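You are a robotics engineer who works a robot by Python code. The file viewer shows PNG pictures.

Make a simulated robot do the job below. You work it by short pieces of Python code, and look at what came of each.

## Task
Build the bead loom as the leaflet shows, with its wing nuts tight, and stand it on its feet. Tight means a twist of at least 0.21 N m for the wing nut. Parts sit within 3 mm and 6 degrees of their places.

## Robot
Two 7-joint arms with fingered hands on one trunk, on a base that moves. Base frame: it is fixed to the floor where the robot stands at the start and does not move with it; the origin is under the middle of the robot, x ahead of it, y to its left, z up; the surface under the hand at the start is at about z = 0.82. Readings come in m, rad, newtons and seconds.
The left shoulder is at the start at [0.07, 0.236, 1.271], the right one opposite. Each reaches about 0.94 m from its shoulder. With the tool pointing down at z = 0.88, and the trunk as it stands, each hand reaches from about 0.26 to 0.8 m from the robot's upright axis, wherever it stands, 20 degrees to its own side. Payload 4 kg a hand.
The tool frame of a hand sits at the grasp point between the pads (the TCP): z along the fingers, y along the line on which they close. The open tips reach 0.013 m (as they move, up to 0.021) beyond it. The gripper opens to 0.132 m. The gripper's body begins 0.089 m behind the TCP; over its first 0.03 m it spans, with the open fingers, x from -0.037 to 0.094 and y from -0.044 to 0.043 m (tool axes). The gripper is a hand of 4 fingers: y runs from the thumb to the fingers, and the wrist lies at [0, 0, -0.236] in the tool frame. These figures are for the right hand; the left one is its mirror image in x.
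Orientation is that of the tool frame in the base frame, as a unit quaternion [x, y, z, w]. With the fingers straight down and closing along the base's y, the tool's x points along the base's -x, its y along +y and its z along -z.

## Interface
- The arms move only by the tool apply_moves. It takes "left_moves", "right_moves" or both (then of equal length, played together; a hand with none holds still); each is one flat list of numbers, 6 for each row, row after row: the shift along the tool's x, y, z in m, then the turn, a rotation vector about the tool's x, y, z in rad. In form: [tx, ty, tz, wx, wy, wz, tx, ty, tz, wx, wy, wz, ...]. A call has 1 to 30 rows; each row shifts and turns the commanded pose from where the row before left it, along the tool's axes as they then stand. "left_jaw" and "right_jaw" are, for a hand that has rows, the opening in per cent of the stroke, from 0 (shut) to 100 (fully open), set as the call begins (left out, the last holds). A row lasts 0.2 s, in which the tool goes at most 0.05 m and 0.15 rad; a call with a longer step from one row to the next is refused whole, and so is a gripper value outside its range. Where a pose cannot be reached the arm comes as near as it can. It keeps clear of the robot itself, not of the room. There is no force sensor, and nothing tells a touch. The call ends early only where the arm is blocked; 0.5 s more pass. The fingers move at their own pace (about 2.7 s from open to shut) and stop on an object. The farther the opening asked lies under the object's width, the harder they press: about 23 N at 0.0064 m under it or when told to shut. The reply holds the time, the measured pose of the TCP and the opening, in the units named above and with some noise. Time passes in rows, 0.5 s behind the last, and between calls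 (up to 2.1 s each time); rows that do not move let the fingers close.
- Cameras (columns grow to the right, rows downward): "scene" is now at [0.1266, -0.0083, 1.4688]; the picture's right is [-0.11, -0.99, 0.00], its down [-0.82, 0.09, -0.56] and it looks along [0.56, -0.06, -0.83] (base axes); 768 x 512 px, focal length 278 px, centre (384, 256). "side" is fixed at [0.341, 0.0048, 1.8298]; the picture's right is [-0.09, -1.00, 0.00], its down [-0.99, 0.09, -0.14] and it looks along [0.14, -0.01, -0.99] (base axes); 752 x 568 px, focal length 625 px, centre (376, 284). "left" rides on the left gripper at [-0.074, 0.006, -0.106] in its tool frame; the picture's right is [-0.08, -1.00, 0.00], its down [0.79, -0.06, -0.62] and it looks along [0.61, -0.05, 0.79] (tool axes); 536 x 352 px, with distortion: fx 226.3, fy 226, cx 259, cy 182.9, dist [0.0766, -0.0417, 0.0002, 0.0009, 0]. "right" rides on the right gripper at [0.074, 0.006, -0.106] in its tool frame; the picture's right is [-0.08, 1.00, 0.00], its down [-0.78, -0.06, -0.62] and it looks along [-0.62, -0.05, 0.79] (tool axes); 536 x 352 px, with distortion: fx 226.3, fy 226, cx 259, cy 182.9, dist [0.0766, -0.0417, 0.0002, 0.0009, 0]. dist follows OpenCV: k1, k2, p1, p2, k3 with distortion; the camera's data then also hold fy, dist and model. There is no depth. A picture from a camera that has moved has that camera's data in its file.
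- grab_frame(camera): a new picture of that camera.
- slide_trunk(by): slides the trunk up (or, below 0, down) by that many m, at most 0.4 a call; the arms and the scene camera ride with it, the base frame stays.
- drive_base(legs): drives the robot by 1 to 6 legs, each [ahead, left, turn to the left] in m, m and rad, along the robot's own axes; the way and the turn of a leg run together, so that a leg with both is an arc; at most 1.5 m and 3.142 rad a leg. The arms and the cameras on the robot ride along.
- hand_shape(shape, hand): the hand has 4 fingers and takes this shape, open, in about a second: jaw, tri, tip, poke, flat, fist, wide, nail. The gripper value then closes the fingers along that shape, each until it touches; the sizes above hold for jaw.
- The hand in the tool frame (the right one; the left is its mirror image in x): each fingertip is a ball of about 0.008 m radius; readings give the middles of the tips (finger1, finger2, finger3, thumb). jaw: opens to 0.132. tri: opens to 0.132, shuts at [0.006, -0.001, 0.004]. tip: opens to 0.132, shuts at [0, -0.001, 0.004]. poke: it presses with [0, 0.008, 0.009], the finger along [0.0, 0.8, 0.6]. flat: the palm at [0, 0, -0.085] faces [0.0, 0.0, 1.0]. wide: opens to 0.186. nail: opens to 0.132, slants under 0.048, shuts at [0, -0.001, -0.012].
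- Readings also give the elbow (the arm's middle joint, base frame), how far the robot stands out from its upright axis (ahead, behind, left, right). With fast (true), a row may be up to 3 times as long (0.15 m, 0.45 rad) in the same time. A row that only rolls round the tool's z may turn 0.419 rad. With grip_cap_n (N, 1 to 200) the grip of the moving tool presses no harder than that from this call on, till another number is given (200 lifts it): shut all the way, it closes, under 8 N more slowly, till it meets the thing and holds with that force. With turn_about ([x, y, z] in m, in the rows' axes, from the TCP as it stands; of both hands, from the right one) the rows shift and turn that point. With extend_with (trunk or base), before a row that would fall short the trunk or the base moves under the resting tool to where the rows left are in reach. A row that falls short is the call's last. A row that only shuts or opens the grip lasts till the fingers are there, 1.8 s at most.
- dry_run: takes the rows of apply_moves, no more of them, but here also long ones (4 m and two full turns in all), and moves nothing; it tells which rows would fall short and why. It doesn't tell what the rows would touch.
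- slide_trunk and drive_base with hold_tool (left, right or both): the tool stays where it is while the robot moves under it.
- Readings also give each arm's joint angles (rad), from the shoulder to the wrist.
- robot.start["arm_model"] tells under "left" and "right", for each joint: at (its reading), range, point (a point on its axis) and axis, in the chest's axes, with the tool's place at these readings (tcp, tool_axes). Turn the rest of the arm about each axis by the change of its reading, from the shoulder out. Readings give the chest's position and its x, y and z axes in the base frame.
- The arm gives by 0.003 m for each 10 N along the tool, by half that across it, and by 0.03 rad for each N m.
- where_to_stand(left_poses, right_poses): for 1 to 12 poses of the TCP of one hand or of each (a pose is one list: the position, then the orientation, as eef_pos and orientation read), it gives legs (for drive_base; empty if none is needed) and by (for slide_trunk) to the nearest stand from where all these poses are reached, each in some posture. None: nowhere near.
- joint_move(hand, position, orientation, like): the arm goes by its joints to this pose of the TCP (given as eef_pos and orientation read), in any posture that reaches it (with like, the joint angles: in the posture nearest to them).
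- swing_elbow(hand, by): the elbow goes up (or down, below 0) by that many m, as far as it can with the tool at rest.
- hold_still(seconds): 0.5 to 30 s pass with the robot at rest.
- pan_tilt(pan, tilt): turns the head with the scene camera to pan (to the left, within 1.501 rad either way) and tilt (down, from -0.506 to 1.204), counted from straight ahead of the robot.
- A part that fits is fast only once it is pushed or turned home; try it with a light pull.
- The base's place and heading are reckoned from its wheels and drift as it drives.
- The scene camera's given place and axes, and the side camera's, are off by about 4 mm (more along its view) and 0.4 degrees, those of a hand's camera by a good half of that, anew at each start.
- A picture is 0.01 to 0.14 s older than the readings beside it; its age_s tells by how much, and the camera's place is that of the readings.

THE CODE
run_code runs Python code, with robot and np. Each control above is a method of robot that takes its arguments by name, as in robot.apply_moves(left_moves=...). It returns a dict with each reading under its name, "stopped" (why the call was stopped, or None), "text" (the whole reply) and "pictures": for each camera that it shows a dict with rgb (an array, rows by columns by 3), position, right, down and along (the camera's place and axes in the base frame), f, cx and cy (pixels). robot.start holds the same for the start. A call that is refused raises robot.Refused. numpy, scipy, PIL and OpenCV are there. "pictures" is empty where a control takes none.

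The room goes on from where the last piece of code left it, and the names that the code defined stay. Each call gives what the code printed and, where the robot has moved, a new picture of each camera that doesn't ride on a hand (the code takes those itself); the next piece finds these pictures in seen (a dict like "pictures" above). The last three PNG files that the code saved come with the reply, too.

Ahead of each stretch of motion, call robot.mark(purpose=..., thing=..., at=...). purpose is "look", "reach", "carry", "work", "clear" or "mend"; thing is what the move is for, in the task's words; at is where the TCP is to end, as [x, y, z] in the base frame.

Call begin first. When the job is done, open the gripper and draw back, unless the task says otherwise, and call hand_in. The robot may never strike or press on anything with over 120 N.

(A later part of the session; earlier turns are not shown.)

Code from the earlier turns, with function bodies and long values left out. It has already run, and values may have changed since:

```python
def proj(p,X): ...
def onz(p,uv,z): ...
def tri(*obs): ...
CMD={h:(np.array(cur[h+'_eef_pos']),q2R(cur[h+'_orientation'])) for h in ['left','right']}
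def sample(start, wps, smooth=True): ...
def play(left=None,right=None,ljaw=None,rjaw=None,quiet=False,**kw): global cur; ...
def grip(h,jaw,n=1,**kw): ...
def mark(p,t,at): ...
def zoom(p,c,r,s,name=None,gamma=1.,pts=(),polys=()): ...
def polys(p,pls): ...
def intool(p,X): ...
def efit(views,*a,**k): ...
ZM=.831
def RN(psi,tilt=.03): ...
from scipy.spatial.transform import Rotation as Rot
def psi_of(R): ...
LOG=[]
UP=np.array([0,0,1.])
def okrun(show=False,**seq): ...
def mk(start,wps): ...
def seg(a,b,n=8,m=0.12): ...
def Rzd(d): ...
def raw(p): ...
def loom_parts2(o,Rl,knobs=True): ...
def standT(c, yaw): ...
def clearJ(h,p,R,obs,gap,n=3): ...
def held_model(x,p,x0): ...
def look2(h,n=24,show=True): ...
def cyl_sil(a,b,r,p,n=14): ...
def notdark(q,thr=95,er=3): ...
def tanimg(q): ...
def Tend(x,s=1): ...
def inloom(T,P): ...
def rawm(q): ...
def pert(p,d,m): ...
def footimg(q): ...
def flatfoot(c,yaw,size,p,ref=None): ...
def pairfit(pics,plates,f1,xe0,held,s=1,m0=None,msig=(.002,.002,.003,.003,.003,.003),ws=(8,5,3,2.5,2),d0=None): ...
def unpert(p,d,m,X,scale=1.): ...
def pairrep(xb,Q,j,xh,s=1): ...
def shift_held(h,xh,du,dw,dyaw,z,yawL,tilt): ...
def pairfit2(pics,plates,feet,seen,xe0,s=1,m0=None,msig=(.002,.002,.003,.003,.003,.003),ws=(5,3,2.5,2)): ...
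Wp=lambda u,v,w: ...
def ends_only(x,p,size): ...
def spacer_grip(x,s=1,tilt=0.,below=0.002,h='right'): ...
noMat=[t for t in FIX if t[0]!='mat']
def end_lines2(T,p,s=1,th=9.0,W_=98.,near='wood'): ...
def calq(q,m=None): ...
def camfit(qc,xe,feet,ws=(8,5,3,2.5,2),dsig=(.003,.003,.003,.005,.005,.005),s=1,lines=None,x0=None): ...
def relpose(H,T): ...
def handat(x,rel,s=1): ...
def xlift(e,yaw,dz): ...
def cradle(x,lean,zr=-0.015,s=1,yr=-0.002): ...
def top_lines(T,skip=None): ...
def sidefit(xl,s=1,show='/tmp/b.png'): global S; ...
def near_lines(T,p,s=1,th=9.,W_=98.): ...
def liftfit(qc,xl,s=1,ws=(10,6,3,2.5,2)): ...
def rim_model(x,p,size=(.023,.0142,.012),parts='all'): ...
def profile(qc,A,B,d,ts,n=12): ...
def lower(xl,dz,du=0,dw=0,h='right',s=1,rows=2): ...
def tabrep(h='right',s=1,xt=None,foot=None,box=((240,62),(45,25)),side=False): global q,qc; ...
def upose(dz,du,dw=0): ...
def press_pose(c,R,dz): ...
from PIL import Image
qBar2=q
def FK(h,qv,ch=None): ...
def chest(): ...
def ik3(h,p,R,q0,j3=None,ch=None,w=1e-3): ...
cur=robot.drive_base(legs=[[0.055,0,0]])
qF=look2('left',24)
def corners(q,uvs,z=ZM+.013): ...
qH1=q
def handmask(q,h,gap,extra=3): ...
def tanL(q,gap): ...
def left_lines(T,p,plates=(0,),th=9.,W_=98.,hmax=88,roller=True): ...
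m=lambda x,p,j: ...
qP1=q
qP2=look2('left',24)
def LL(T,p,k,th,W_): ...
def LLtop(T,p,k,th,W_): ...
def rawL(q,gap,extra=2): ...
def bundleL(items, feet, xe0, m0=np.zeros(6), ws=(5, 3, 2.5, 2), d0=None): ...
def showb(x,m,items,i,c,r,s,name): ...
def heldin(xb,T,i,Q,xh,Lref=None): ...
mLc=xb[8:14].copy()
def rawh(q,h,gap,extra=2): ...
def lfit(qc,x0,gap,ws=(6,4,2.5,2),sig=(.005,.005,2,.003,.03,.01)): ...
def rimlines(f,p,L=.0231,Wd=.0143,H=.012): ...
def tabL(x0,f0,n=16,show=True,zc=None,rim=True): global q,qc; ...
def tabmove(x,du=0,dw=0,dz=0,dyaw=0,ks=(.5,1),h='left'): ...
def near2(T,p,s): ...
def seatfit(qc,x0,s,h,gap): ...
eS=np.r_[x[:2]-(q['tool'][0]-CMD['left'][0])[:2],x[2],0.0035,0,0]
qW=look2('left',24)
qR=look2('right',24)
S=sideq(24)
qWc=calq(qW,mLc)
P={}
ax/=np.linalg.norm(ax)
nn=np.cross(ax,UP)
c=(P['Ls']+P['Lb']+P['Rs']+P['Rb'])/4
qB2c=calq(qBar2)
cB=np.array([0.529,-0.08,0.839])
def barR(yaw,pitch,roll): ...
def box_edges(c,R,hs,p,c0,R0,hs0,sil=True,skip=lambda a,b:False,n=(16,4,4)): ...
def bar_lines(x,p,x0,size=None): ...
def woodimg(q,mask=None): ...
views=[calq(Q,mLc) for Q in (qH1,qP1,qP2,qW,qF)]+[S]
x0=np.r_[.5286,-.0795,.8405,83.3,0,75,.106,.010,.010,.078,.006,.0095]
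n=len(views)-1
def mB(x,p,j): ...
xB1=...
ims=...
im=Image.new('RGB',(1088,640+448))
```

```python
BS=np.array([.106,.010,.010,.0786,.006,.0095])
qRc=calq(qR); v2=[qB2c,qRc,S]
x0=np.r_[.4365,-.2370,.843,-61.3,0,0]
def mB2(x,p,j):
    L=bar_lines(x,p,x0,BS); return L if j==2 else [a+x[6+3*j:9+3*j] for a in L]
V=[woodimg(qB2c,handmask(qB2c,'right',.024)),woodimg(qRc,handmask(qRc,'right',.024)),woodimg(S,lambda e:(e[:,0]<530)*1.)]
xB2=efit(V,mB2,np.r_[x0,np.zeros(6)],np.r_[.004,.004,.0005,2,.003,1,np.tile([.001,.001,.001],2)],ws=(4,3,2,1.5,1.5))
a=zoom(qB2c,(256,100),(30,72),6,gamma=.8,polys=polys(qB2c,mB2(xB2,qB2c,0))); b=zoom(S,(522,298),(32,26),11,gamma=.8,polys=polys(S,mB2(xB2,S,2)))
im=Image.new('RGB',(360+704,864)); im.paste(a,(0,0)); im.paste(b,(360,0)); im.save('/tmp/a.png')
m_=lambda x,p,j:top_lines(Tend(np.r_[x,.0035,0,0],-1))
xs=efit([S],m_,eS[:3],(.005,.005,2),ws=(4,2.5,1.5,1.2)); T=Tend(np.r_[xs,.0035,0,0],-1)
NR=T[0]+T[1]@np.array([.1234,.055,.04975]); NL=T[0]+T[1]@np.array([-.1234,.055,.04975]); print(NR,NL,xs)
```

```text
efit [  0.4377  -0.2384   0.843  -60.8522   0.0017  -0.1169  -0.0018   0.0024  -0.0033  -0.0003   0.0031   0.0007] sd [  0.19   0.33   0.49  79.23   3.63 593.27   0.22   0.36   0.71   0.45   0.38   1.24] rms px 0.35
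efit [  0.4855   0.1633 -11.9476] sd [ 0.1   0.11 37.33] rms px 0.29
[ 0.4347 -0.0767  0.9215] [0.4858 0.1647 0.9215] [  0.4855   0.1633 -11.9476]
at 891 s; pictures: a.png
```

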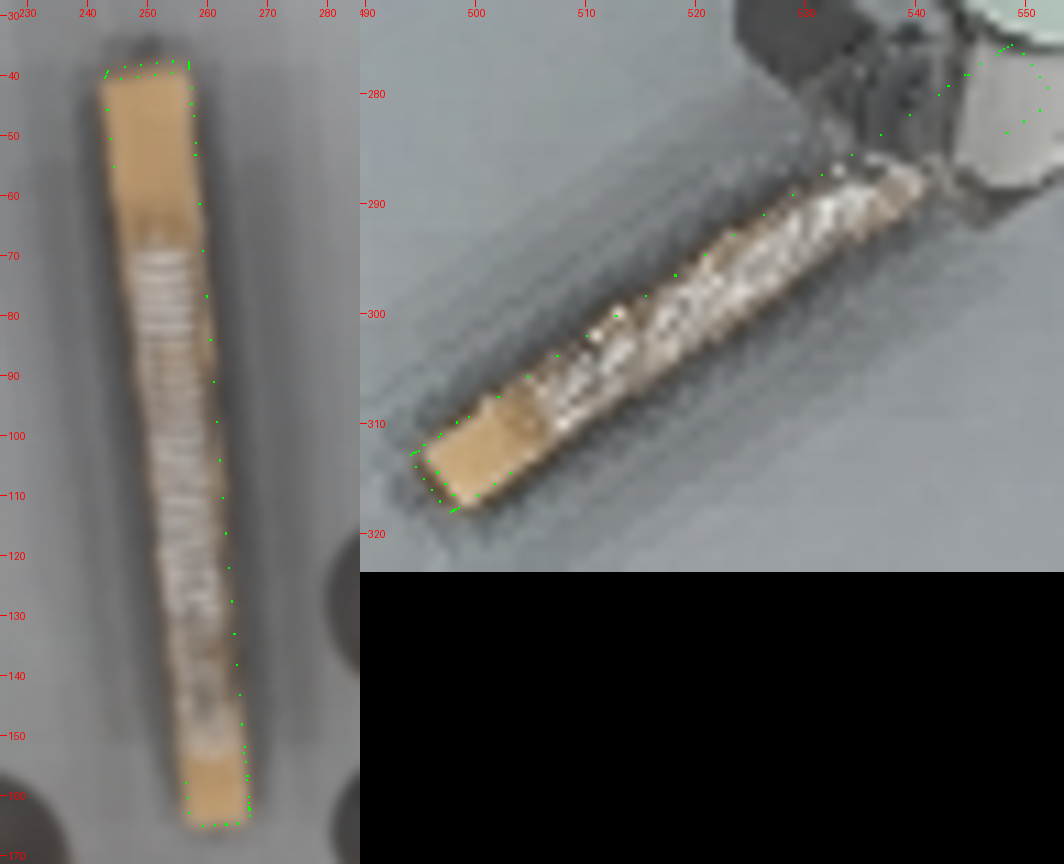

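```python
obsL=loom_parts2(*T)
g2=np.array([0.4365,-0.2368,0.849]); Rg=RN(119.1,0.0)
seq=mk(CMD['right'],[(g2+[0.008,0,0.045],Rg,.025),(g2+[0,0,0.022],None,.012)])
print([clearJ('right',p,R,obsL+noMat,.022,1)[0][:2] for p,R in seq]); assert okrun(right=seq+[(g2,Rg)])
mark('reach','spring bar',g2)
play(right=seq,rjaw=0.022); print(cur['right_fingertips'])
q=look2('right',16); qc=calq(q)
x0=np.r_[.4365,-.2368,.843,-60.9,0,0]
xb2=efit([woodimg(qc,handmask(qc,'right',.022))],lambda x,p,j:bar_lines(x,p,x0,BS),x0,(.004,.004,.001,2,.003,1),ws=(6,4,3,2,1.5))
print(intool(qc,xb2[:3])*1e3, xb2[3]+180-psi_of(q['tool'][1])%360)
zoom(qc,(259,130),(70,110),4,'/tmp/a.png',gamma=.7,polys=polys(qc,bar_lines(xb2,qc,x0,BS)))
```

```text
[(55.7, 'bar2'), (41.3, 'bar2'), (29.2, 'bar2'), (21.1, 'bar2'), (14.5, 'bar2'), (10.1, 'bar2'), (9.2, 'bar2')]
right t=893.0 pos [ 0.4365 -0.2369  0.8703] err mm [ 0.  -0.1 -0.7] rot mrad [ 3.8  2.4 -0.4] open 0.0216 q [1.74, 0.888, -2.11, 2.253, -1.18, -0.166, -0.773]
[[0.0232, 0.0192, 0.005], [0.0002, 0.0187, 0.005], [-0.023, 0.0193, 0.0045], [-0.0006, -0.0202, 0.0035]]
  psi 119.03 tcp [ 0.4366 -0.2369  0.8709] pos err [ 0.07 -0.08 -0.11] rot err [ 1.8  1.9 -1.1] tips [  0.2  18.7   5.   -0.6 -20.2   3.5]
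efit [  0.4366  -0.2355   0.8393 -60.8884   0.0015   0.24  ] sd [  0.09   0.12   0.32  83.14   3.42 809.47] rms px 0.41
[-1.1015 -0.6669 31.5545] 0.07706849892468881
at 893 s; pictures: scene, side, a.png
```

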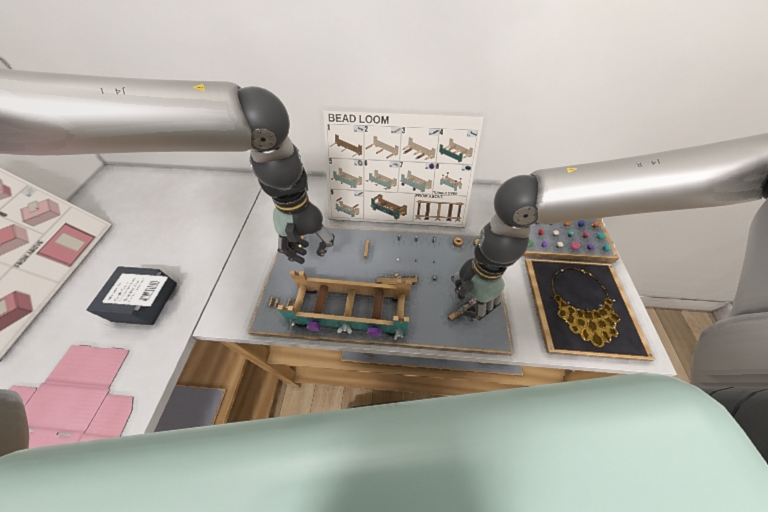

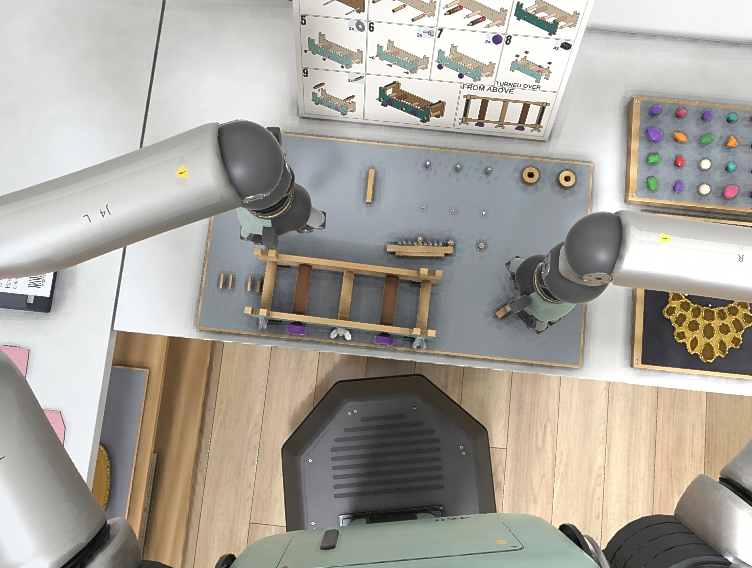

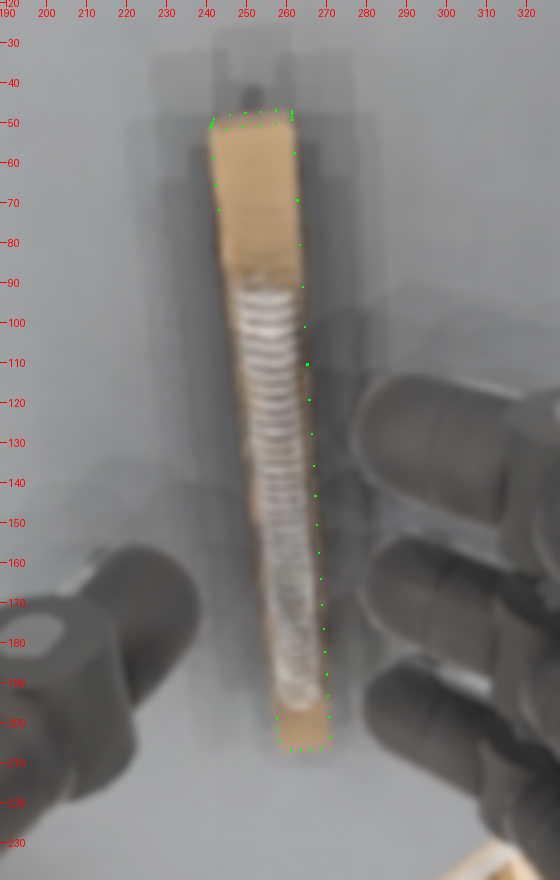

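```python
g2=CMD['right'][0].copy(); g2[2]=0.8485
seq=sample(CMD['right'],[(g2,None,.008)],False)
play(right=seq,grip_cap_n=10)
grip('right',0.003,1,grip_cap_n=10); print(cur['right_fingertips'])
q=look2('right',16); qc=calq(q); qG=qc
x0=np.r_[.4365,-.2366,.842,-60.9,0,0]
xb2=efit([woodimg(qc,handmask(qc,'right',.010,0))],lambda x,p,j:bar_lines(x,p,x0,BS),x0,(.004,.004,.001,2,.003,1),ws=(6,4,3,2,1.5))
print(intool(qc,xb2[:3])*1e3, xb2[3]+180-psi_of(q['tool'][1])%360)
zoom(qc,(259,140),(60,100),5,'/tmp/a.png',gamma=.7,polys=polys(qc,bar_lines(xb2,qc,x0,BS)))
```

```text
right t=893.9 pos [ 0.436  -0.2382  0.8487] err mm [-0.5 -1.4  0.2] rot mrad [ 3.8  2.4 -0.4] open 0.0216 q [1.707, 0.866, -2.152, 2.218, -1.127, -0.208, -0.799]
right t=895.3 pos [ 0.4363 -0.2383  0.849 ] err mm [-0.2 -1.5  0.5] rot mrad [ 3.8  2.4 -0.4] open 0.0075 q [1.707, 0.867, -2.152, 2.218, -1.126, -0.208, -0.799]
[[0.0223, 0.01, 0.0068], [0.0001, 0.0115, 0.0041], [-0.0232, 0.0128, 0.005], [0.0005, -0.0119, 0.003]]
  psi 119.06 tcp [ 0.4373 -0.2374  0.8489] pos err [ 0.75 -0.55  0.44] rot err [ 4.2  1.8 -0.7] tips [  0.1  11.5   4.1   0.5 -11.9   3. ]
efit [  0.4381  -0.2358   0.8408 -58.5719   0.0056   1.4695] sd [   0.12    0.15    0.38  138.83    5.56 1070.06] rms px 0.53
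[-0.935  -1.4746  8.1893] 2.368080215123001
at 895 s; pictures: scene, side, a.png
```

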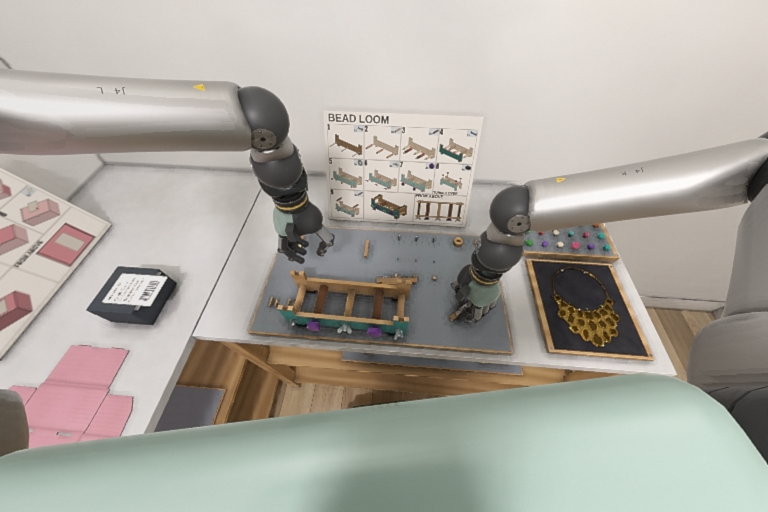

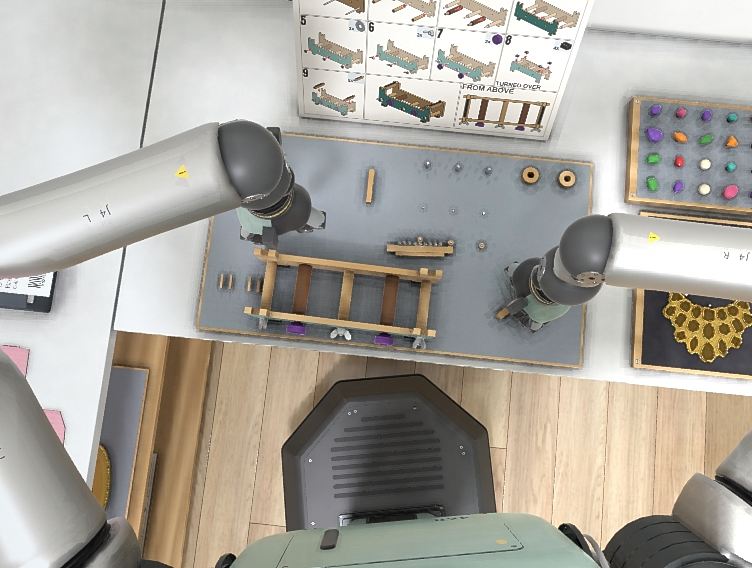

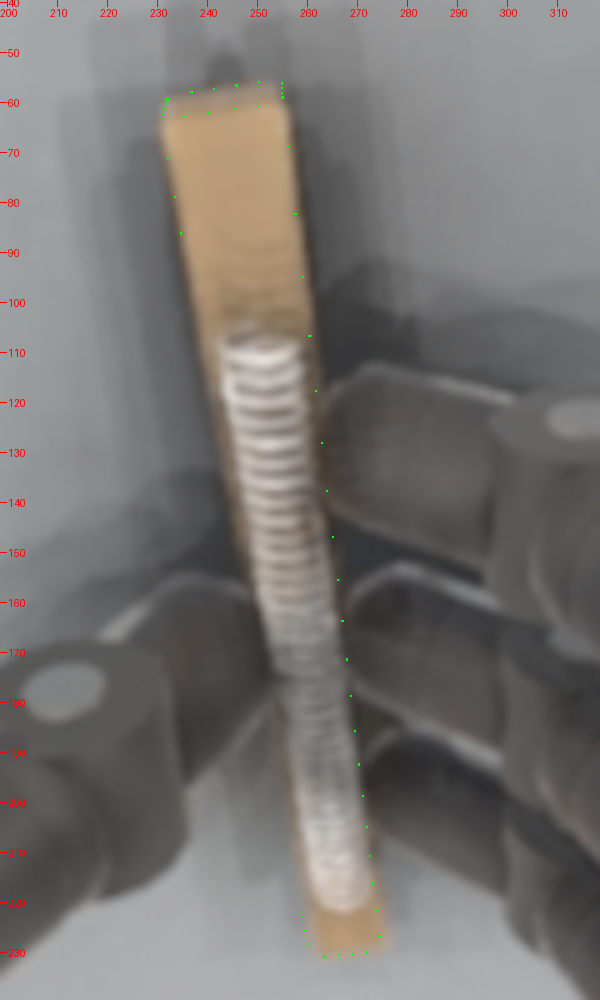

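```python
p,R=CMD['right']; Rn=RN(168.05-2.8,0); off_=np.array([-0.001,-0.001,0.007])
pn=np.r_[NR[:2]+[-0.001,-0.001],0.9435]-Rn@off_
seq=mk(CMD['right'],[(p+[0,0,.012],None,.006),(p+[0,0.01,.06],RN(125,0),.025),(np.array([0.435,-0.17,0.962]),RN(150,0),.035),(pn+[0,-0.015,0.012],Rn,.03),(pn,None,.01)])
def barpts(p,R,off,Rb=None):
    L=np.array([[a,0,b] for a in np.linspace(-.053,.053,15) for b in (0,)]+[[a,0,.007] for a in np.linspace(-.036,.036,9)]); return p+(off+L)@R.T
print([ (clearJ('right',p_,R_,obsL,.01,1)[0][0], round(min(f(barpts(p_,R_,off_)).min() for nm,f in obsL)*1e3-5,1)) for p_,R_ in seq]); assert okrun(right=seq)
mark('carry','spring bar',pn-[0,0,.022])
play(right=seq); print(cur['right_fingertips'])
q=look2('right',24); qc=calq(q); qN1=qc
zoom(qc,(259,165),(100,130),4,'/tmp/a.png',gamma=.8)
```

```text
[(86.9, np.float64(100.9)), (88.6, np.float64(100.4)), (91.2, np.float64(97.2)), (84.6, np.float64(91.8)), (74.9, np.float64(82.2)), (67.7, np.float64(71.7)), (64.0, np.float64(63.5)), (57.9, np.float64(55.9)), (44.0, np.float64(41.6)), (36.0, np.float64(26.5)), (29.2, np.float64(16.4)), (22.1, np.float64(11.3)), (18.3, np.float64(6.8)), (17.3, np.float64(5.6))]
right t=898.6 pos [ 0.4334 -0.0781  0.9513] err mm [-1.   0.9  0.8] rot mrad [0.8 5.9 2.8] open 0.0075 q [1.874, 0.41, -1.925, 2.231, -1.218, 0.086, -1.1]
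[[0.0234, 0.01, 0.0043], [0.0001, 0.0105, 0.0047], [-0.022, 0.0118, 0.0056], [0.0005, -0.0119, 0.003]]
  psi 165.25 tcp [ 0.4351 -0.0801  0.9507] pos err [ 0.69 -1.14  0.16] rot err [ 1.   7.6 -0. ] tips [  0.1  10.5   4.7   0.5 -11.9   3. ]
at 899 s; pictures: scene, side, a.png
```

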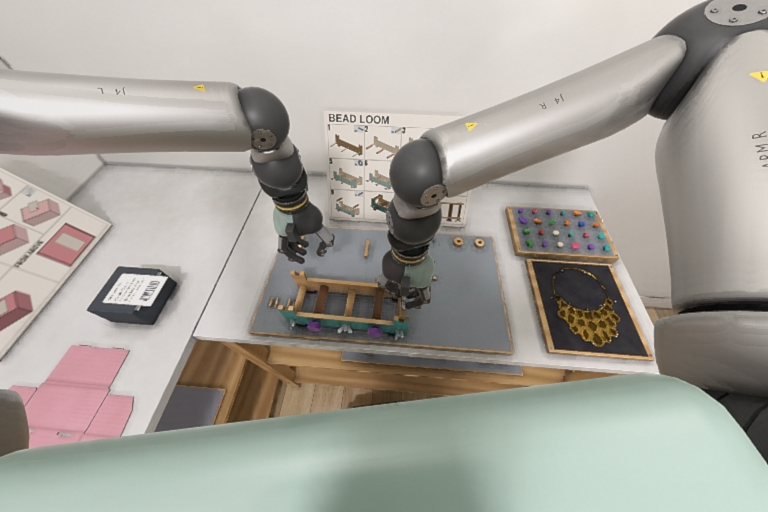

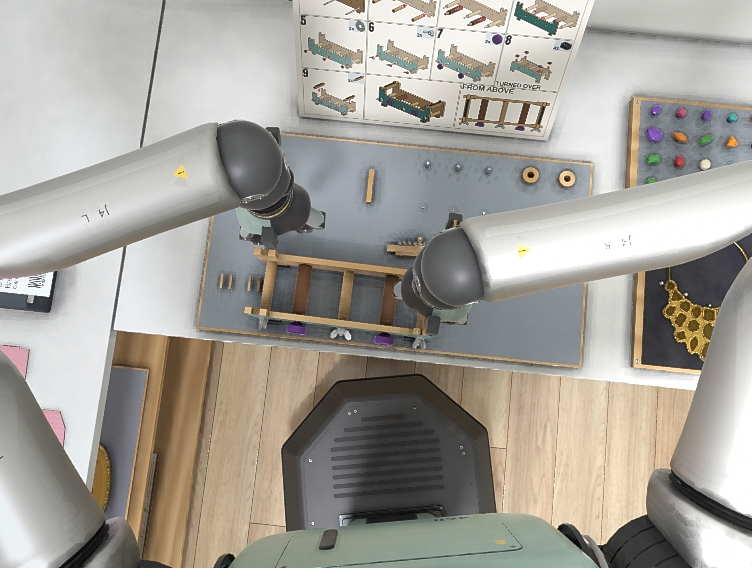

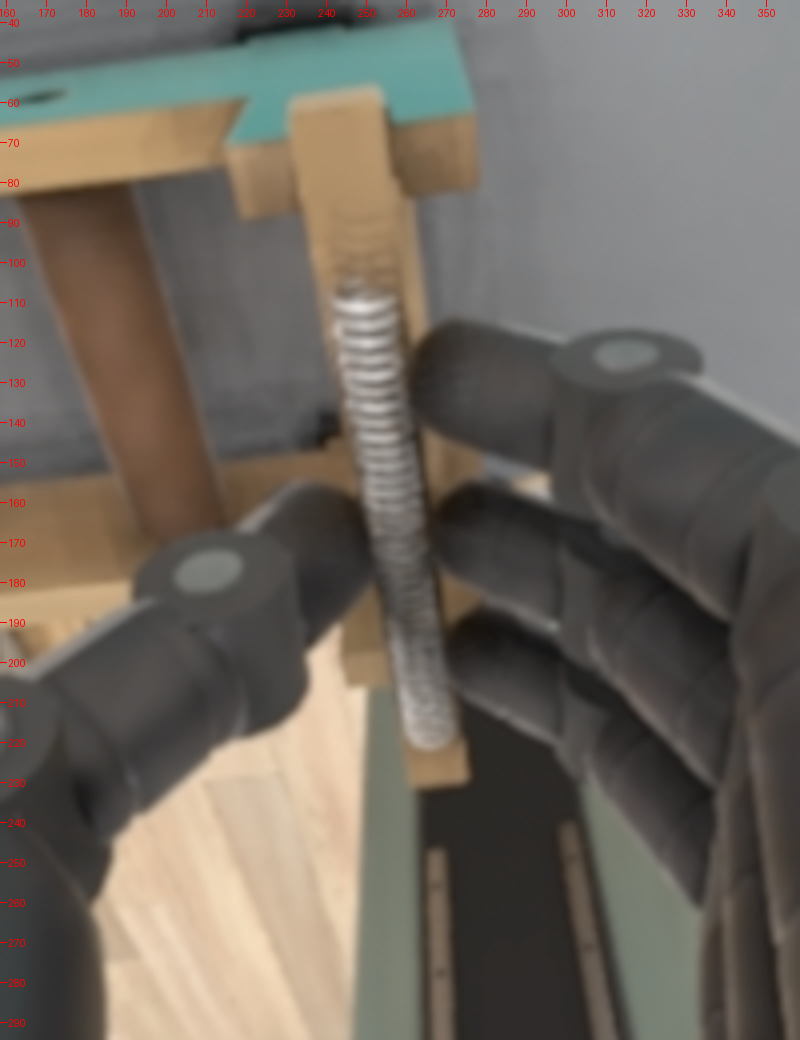

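```python
a=zoom(qc,(246,72),(38,26),14,gamma=.8); b=zoom(qc,(263,212),(38,26),14,gamma=.6)
im=Image.new('RGB',(1064,1456)); im.paste(a,(0,0)); im.paste(b,(0,728)); im.save('/tmp/a.png')
```

```text
at 899 s; pictures: a.png
```

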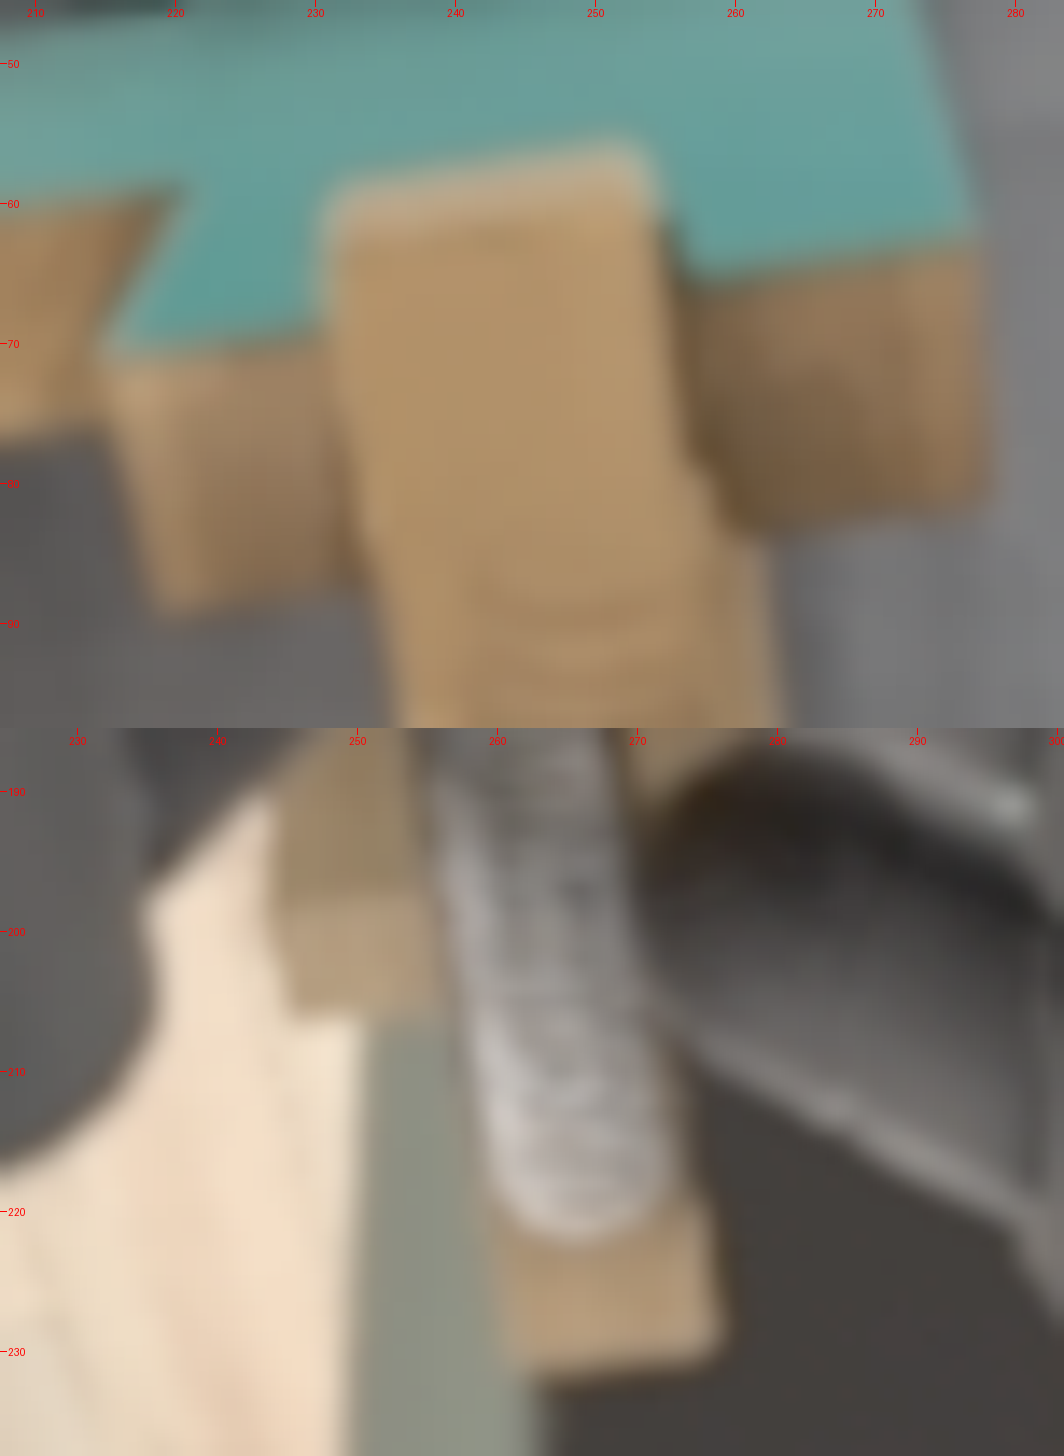

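```python
def post_lines(T,p,s=1,th=9.,W_=98.3,far=True):
    o,R=T; W=lambda u,v,w:o+R@np.array([s*u,v,w+0.75])*1e-3; out=[]
    for w in (0,th): out+=[seg(W(45,30,w),W(104 if w==0 else 95,30,w),16)]
    for a,b in ((107.5,115),(132,139.5)): out+=[seg(W(a,60,0),W(b,60,0),5),seg(W(a,60,th),W(b,60,th),5)]
    out+=[seg(W(107.5,60,2),W(107.5,60,th),5),seg(W(139.5,60,0),W(139.5,60,th),5),seg(W(139.5,-18,0),W(139.5,58,0),14),seg(W(107.5,31,0),W(107.5,58,0),8),seg(W(40,-18,0),W(95,-18,0),14)]
    if far: out+=[seg(W(107.5,44,W_-th),W(107.5,59,W_-th),6),seg(W(107.5,60,W_-th),W(107.5,60,W_),4),seg(W(108,60,W_),W(115,60,W_),4),seg(W(108,60,W_-th),W(115,60,W_-th),4),seg(W(30,-18,W_-th),W(95,-18,W_-th),12)]
    return out
def held_bar(x,p,L=.1063):
    R=barR(*x[3:6]); c=np.array(x[:3]); hw=x[6]/2; sg=np.sign((p['position']-c)@R[:,0]); P=lambda a,b,n:c+R@np.array([a*sg,b,n]); h=L/2
    return [seg(P(h,-hw,-.005),P(h,hw,-.005),6,.15),seg(P(-h,-hw,.005),P(-h,hw,.005),6,.15),seg(P(h,-hw,.005),P(h,hw,.005),6,.15)]+[seg(P(h,b,.005),P(h-.009,b,.005),6,.15) for b in (-hw,hw)]+[seg(P(-h,b,.005),P(-h+.010,b,.005),6,.15) for b in (-hw,hw)]
def notchrep(qc,e0,b0,s=1,h='right',gap=.01,far=True,zs=.002):
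    pl=rawh(qc,h,gap); e=efit([pl],lambda x,p,j:post_lines(Tend(x,s),p,s,far=far),np.array(e0,float),(.004,.004,1,.002,.005,.004),ws=(5,3,2.5,2),verbose=False)
    b=efit([raw(qc)],lambda x,p,j:held_bar(x,p),np.array(b0,float),(.003,.003,zs,2,.004,2,.0004),ws=(5,3,2.5,2),verbose=False)
    T=Tend(e,s); R=barR(*b[3:6]); ends=[inloom(T,b[:3]+R[:,0]*k*.05315) for k in (1,-1)]; ends.sort(key=lambda a:a[2])
    print('loom',e.round(4),'\nbar',b.round(4),'in tool',(intool(qc,b[:3])*1e3).round(2))
    print('rear end: u off %.2f  height over seat %.2f  w off %.2f | front end: u off %.2f height %.2f w off %.2f'%(s*ends[0][0]-123.4,ends[0][1]-55,ends[0][2]+3.25,s*ends[1][0]-123.4,ends[1][1]-55,ends[1][2]-103.05))
    ps=polys(qc,post_lines(T,qc,s,far=far)+held_bar(b,qc)); u1=proj(qc,T[0]+T[1]@np.array([s*.1234,.06,.004])); u2=proj(qc,T[0]+T[1]@np.array([s*.1234,.06,.1]))
    a_=zoom(qc,u1,(42,26),11,gamma=.8,polys=ps); b_=zoom(qc,u2+[0,5],(42,26),11,gamma=.6,polys=ps)
    im=Image.new('RGB',(924,1144)); im.paste(a_,(0,0)); im.paste(b_,(0,572)); im.save('/tmp/a.png')
    return e,b,ends
eR=np.r_[(T[0]+T[1]@[.122,0,.04975])[:2],xs[2],.003,0,0]
t,R=qc['tool']; b0=np.r_[t+R@[-.0005,-.001,.0075],-12,0,0,.0098]
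e,b,ends=notchrep(qc,eR,b0)
```

```text
loom [  0.4326  -0.0757 -12.1138   0.0009  -0.0009   0.004 ] 
bar [  0.4338  -0.0779   0.937  -11.3627   0.1218   0.44     0.0108] in tool [-1.77 -1.81 13.64]
rear end: u off -0.25  height over seat 11.51  w off -1.58 | front end: u off 1.12 height 24.84 w off -2.43
at 899 s; pictures: a.png
```

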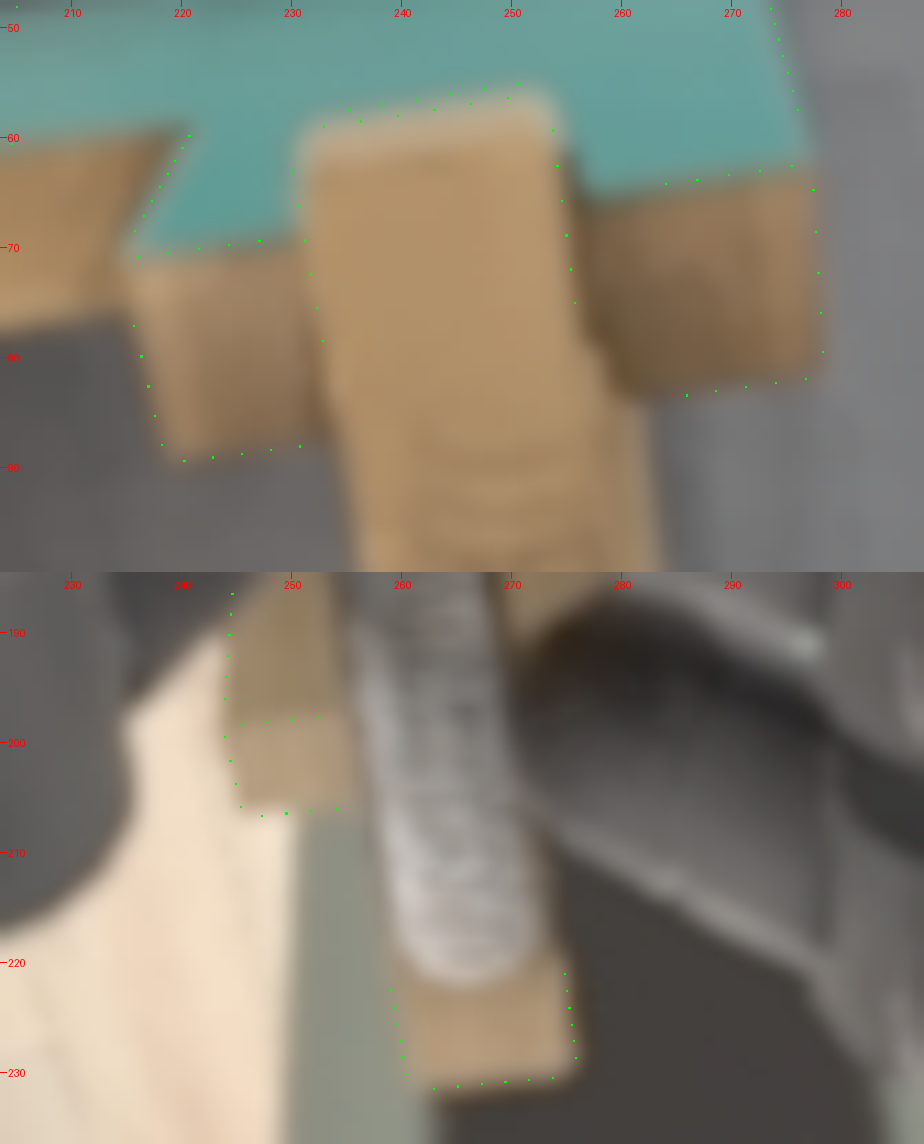

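```python
def held_bar(x,p,L=.1063):
    R=barR(*x[3:6]); c=np.array(x[:3]); hw=x[6]/2; sg=np.sign((p['position']-c)@R[:,0]); P=lambda a,b,n:c+R@np.array([a*sg,b,n]); h=L/2
    return [seg(P(h,-hw,-.005),P(h,hw,-.005),6,.15),seg(P(-h,-hw,.005),P(-h,hw,.005),6,.15)]+[seg(P(h,b,.005),P(h-.009,b,.005),6,.15) for b in (-hw,hw)]+[seg(P(-h,b,.005),P(-h+.010,b,.005),6,.15) for b in (-hw,hw)]
def notchrep(qc,e0,b0,s=1,h='right',gap=.01,far=True):
    pl=rawh(qc,h,gap); e=efit([pl],lambda x,p,j:post_lines(Tend(x,s),p,s,far=far),np.array(e0,float),(.004,.004,1,.002,.005,.004),ws=(5,3,2.5,2),verbose=False)
    full=lambda x:np.r_[x[:4],b0[4:6],x[4]]
    b=full(efit([raw(qc)],lambda x,p,j:held_bar(full(x),p),np.r_[b0[:4],b0[6]],(.003,.003,.003,2,.0005),ws=(4,3,2.5,2),verbose=False))
    T=Tend(e,s); R=barR(*b[3:6]); ends=[inloom(T,b[:3]+R[:,0]*k*.05315) for k in (1,-1)]; ends.sort(key=lambda a:a[2])
    print('loom',e.round(4),'\nbar',b.round(4),'in tool',(intool(qc,b[:3])*1e3).round(2))
    print('rear end: u off %.2f  height over seat %.2f  w off %.2f | front end: u off %.2f height %.2f w off %.2f'%(s*ends[0][0]-123.4,ends[0][1]-55,ends[0][2]+3.25,s*ends[1][0]-123.4,ends[1][1]-55,ends[1][2]-103.05))
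    ps=polys(qc,post_lines(T,qc,s,far=far)+held_bar(b,qc)); u1=proj(qc,T[0]+T[1]@np.array([s*.1234,.06,.004])); u2=proj(qc,T[0]+T[1]@np.array([s*.1234,.06,.1]))
    a_=zoom(qc,u1,(42,26),11,gamma=.8,polys=ps); b_=zoom(qc,u2+[0,5],(42,26),11,gamma=.6,polys=ps)
    im=Image.new('RGB',(924,1144)); im.paste(a_,(0,0)); im.paste(b_,(0,572)); im.save('/tmp/a.png')
    return e,b,ends
# bar axis relative to the tool at the grasp (it stood level on the mat)
aT=qG['tool'][1].T@np.array([np.cos(np.radians(-58.2)),np.sin(np.radians(-58.2)),0]); aw=qc['tool'][1]@aT; pit=-np.arcsin(aw[2]); print(aw,pit)
b0=np.r_[t+R@[-.0005,-.001,.0075],-11.5,pit,0,.0098]
e,b,ends=notchrep(qc,eR,b0)
bG=efit([raw(qG)],lambda x,p,j:held_bar(np.r_[x[:4],0,0,x[4]],p),np.r_[.4381,-.2358,.8415,-58.2,.0098],(.003,.003,.003,2,.0005),ws=(4,3,2.5,2)); print(intool(qG,bG[:3])*1e3)
```

```text
[ 0.9781 -0.2081 -0.0031] 0.003075890892422758
loom [  0.4326  -0.0757 -12.1138   0.0009  -0.0009   0.004 ] 
bar [  0.4345  -0.0786   0.9432 -11.9871   0.0031   0.       0.0101] in tool [-0.93 -1.26  7.5 ]
rear end: u off 0.89  height over seat 23.93  w off -2.89 | front end: u off 1.13 height 24.68 w off -2.89
efit [  0.4373  -0.2358   0.8404 -58.0952   0.0101] sd [ 0.05  0.08  0.18 61.09  0.08] rms px 0.20
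[-1.2583 -0.7711  8.4965]
at 899 s; pictures: a.png
```

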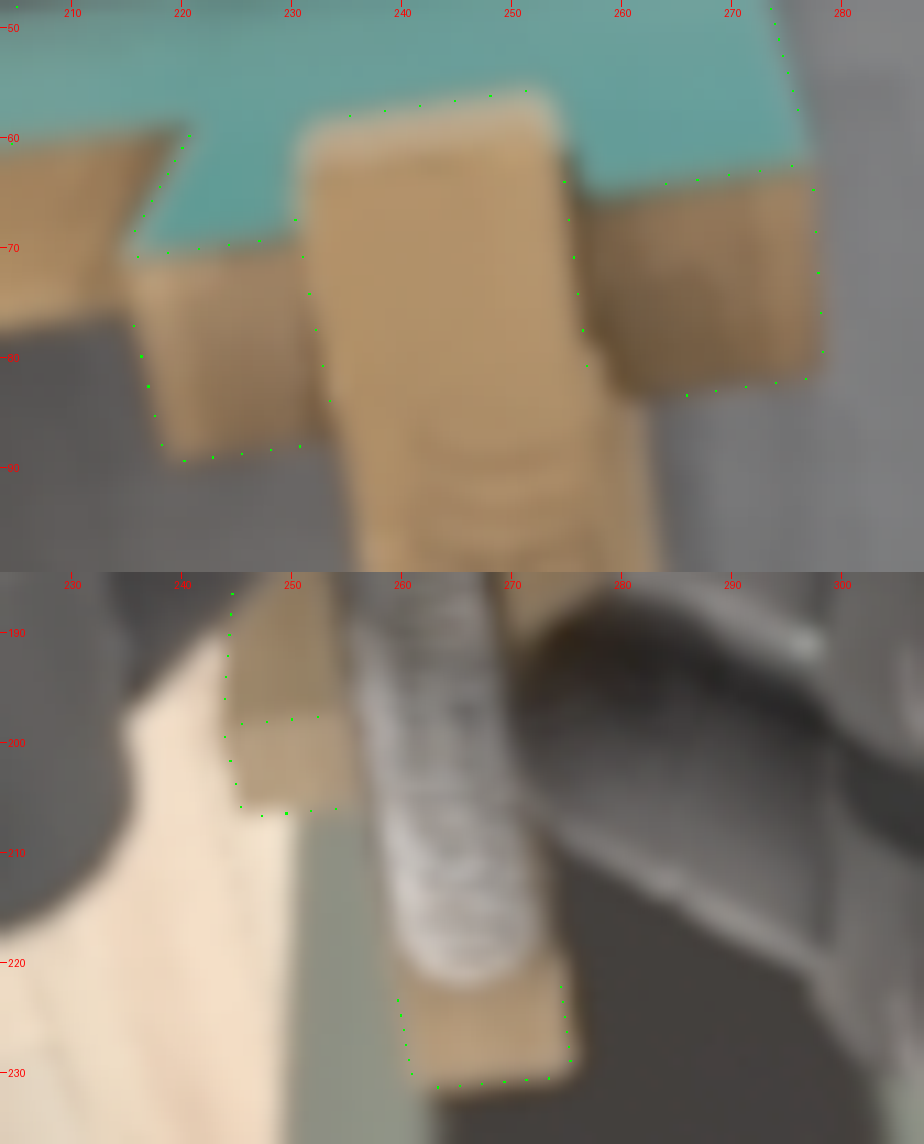

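```python
def barmove(h,b,e,du=0,dw=0,dz=0,dyaw=0,dpitch=0,s=1,ks=(1,),qc_=None,kz=None):
    """du outboard, dw toward the robot (mm); turns about the bar's centre"""
    p,R=CMD[h]; c=p+R@intool(qc_ or qc,b[:3]); L_=standT((0,0),e[2])[1]; out=[]
    for i,k in enumerate(ks):
        k2=k if kz is None else kz[i]
        D=Rzd(dyaw*k)@Rot.from_rotvec(L_[:,0]*dpitch*k).as_matrix(); d=((L_[:,0]*s*du+L_[:,2]*dw)*k+np.array([0,0,dz])*k2)*1e-3
        out.append((c+d+D@(p-c),D@R))
    bn=np.array(b,float); bn[:3]+=d; bn[3]+=dyaw
    return out,bn
seq,bn=barmove('right',b,e,-1.0,2.9,-12.5,-0.1,ks=(.7,1,1),kz=(.3,.7,1))
play(right=seq); print(cur['right_fingertips'])
q=look2('right',24); qc=calq(q); e,b,ends=notchrep(qc,e,bn)
```

```text
right t=899.7 pos [ 0.4313 -0.0786  0.938 ] err mm [-0.5 -1.2 -0. ] rot mrad [0.8 5.9 4.5] open 0.0075 q [1.847, 0.398, -1.941, 2.224, -1.21, 0.051, -1.1]
[[0.0234, 0.01, 0.0043], [0.0001, 0.0105, 0.0047], [-0.022, 0.0118, 0.0056], [0.0005, -0.0119, 0.003]]
  psi 165.34 tcp [ 0.4339 -0.0785  0.9381] pos err [ 2.07 -1.11  0.13] rot err [1.2 5.7 3.2] tips [  0.1  10.5   4.7   0.5 -11.9   3. ]
loom [  0.4338  -0.0753 -12.0959   0.0011  -0.0012   0.0054] 
bar [  0.4332  -0.0771   0.9305 -11.9155   0.0031   0.       0.0102] in tool [-0.97 -1.21  7.59]
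rear end: u off 0.21  height over seat 10.99  w off -0.35 | front end: u off 0.55 height 11.90 w off -0.35
at 900 s; pictures: scene, side, a.png
```

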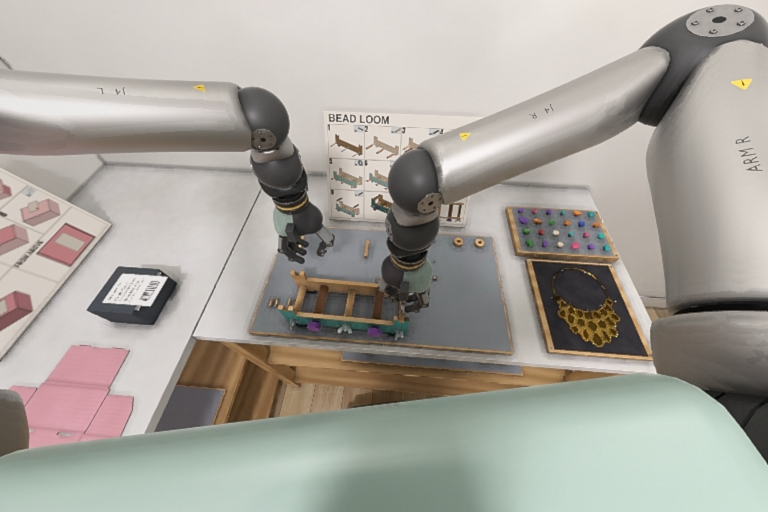

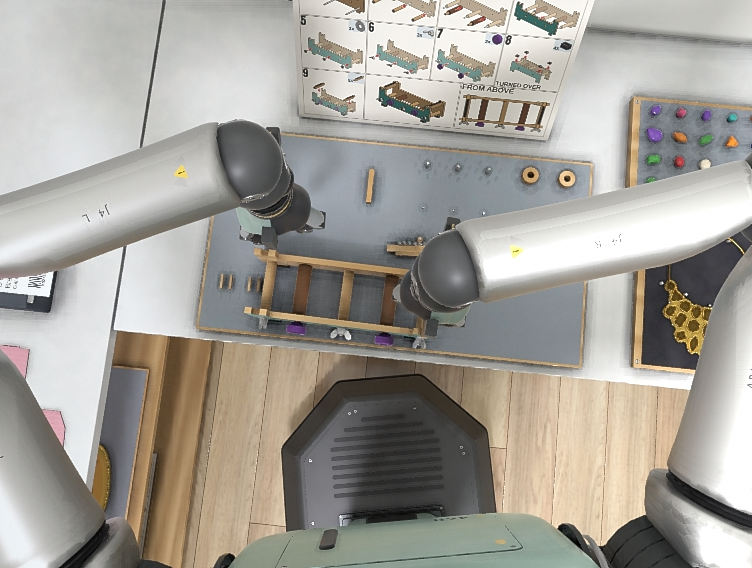

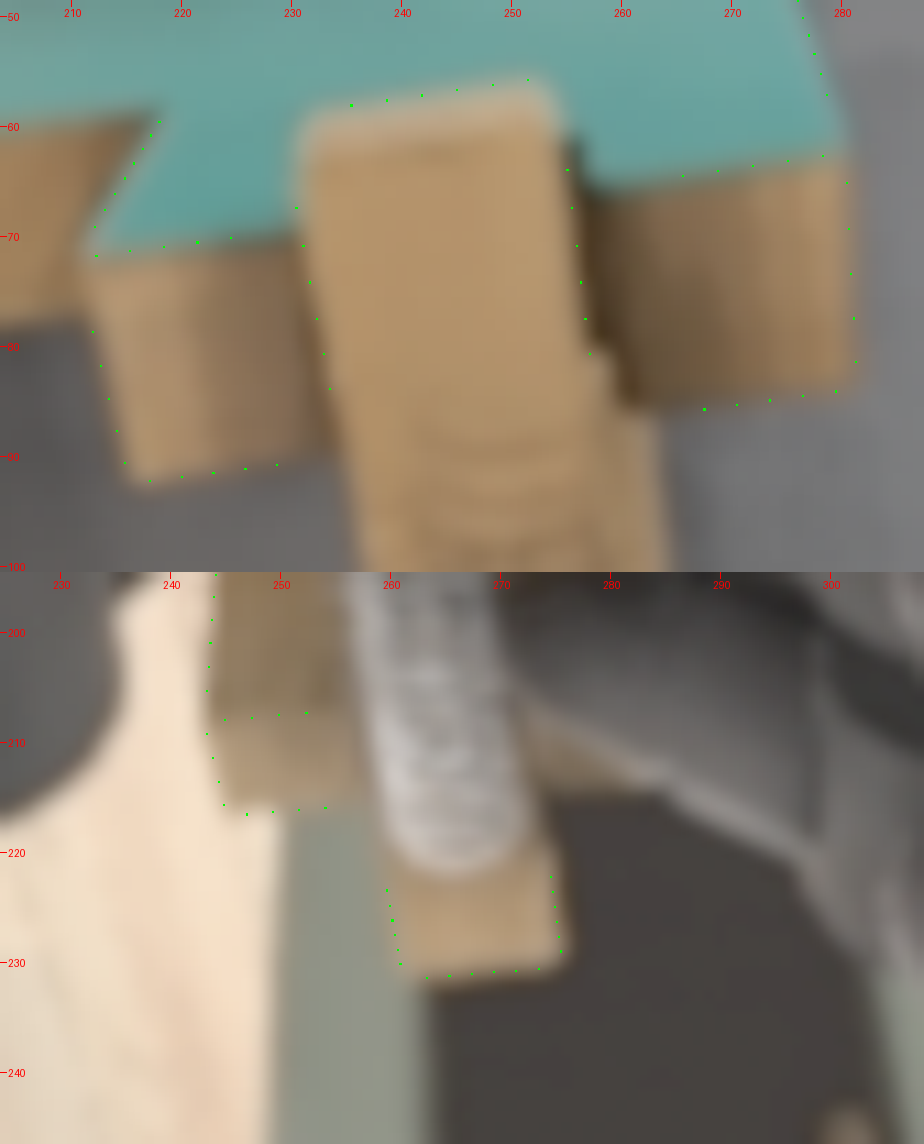

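```python
seq,bn=barmove('right',b,e,-0.35,0.4,-9.5,-0.15,ks=(1,1,1),kz=(.2,.6,1))
play(right=seq); print(cur['right_fingertips'])
q=look2('right',24); qc=calq(q); e,b,ends=notchrep(qc,e,bn)
```

```text
right t=901.3 pos [ 0.4313 -0.0766  0.928 ] err mm [-0.2  0.4 -0.5] rot mrad [0.5 4.  7.1] open 0.0071 q [1.827, 0.394, -1.955, 2.217, -1.203, 0.024, -1.105]
[[0.0229, 0.0091, 0.0048], [0.0, 0.0102, 0.0031], [-0.0231, 0.0111, 0.0042], [0.0006, -0.0105, 0.0025]]
  psi 165.39 tcp [ 0.4321 -0.0789  0.9297] pos err [ 0.63 -1.9   1.25] rot err [2.2 7.1 6.8] tips [  0.   10.2   3.1   0.6 -10.5   2.5]
loom [  0.4321  -0.075  -11.988    0.002   -0.0017   0.0039] 
bar [  0.4316  -0.0769   0.9224 -12.2827   0.0031   0.       0.0099] in tool [-0.94 -1.77  7.34]
rear end: u off 0.70  height over seat 2.09  w off -0.25 | front end: u off 0.15 height 2.83 w off -0.25
at 901 s; pictures: scene, side, a.png
```

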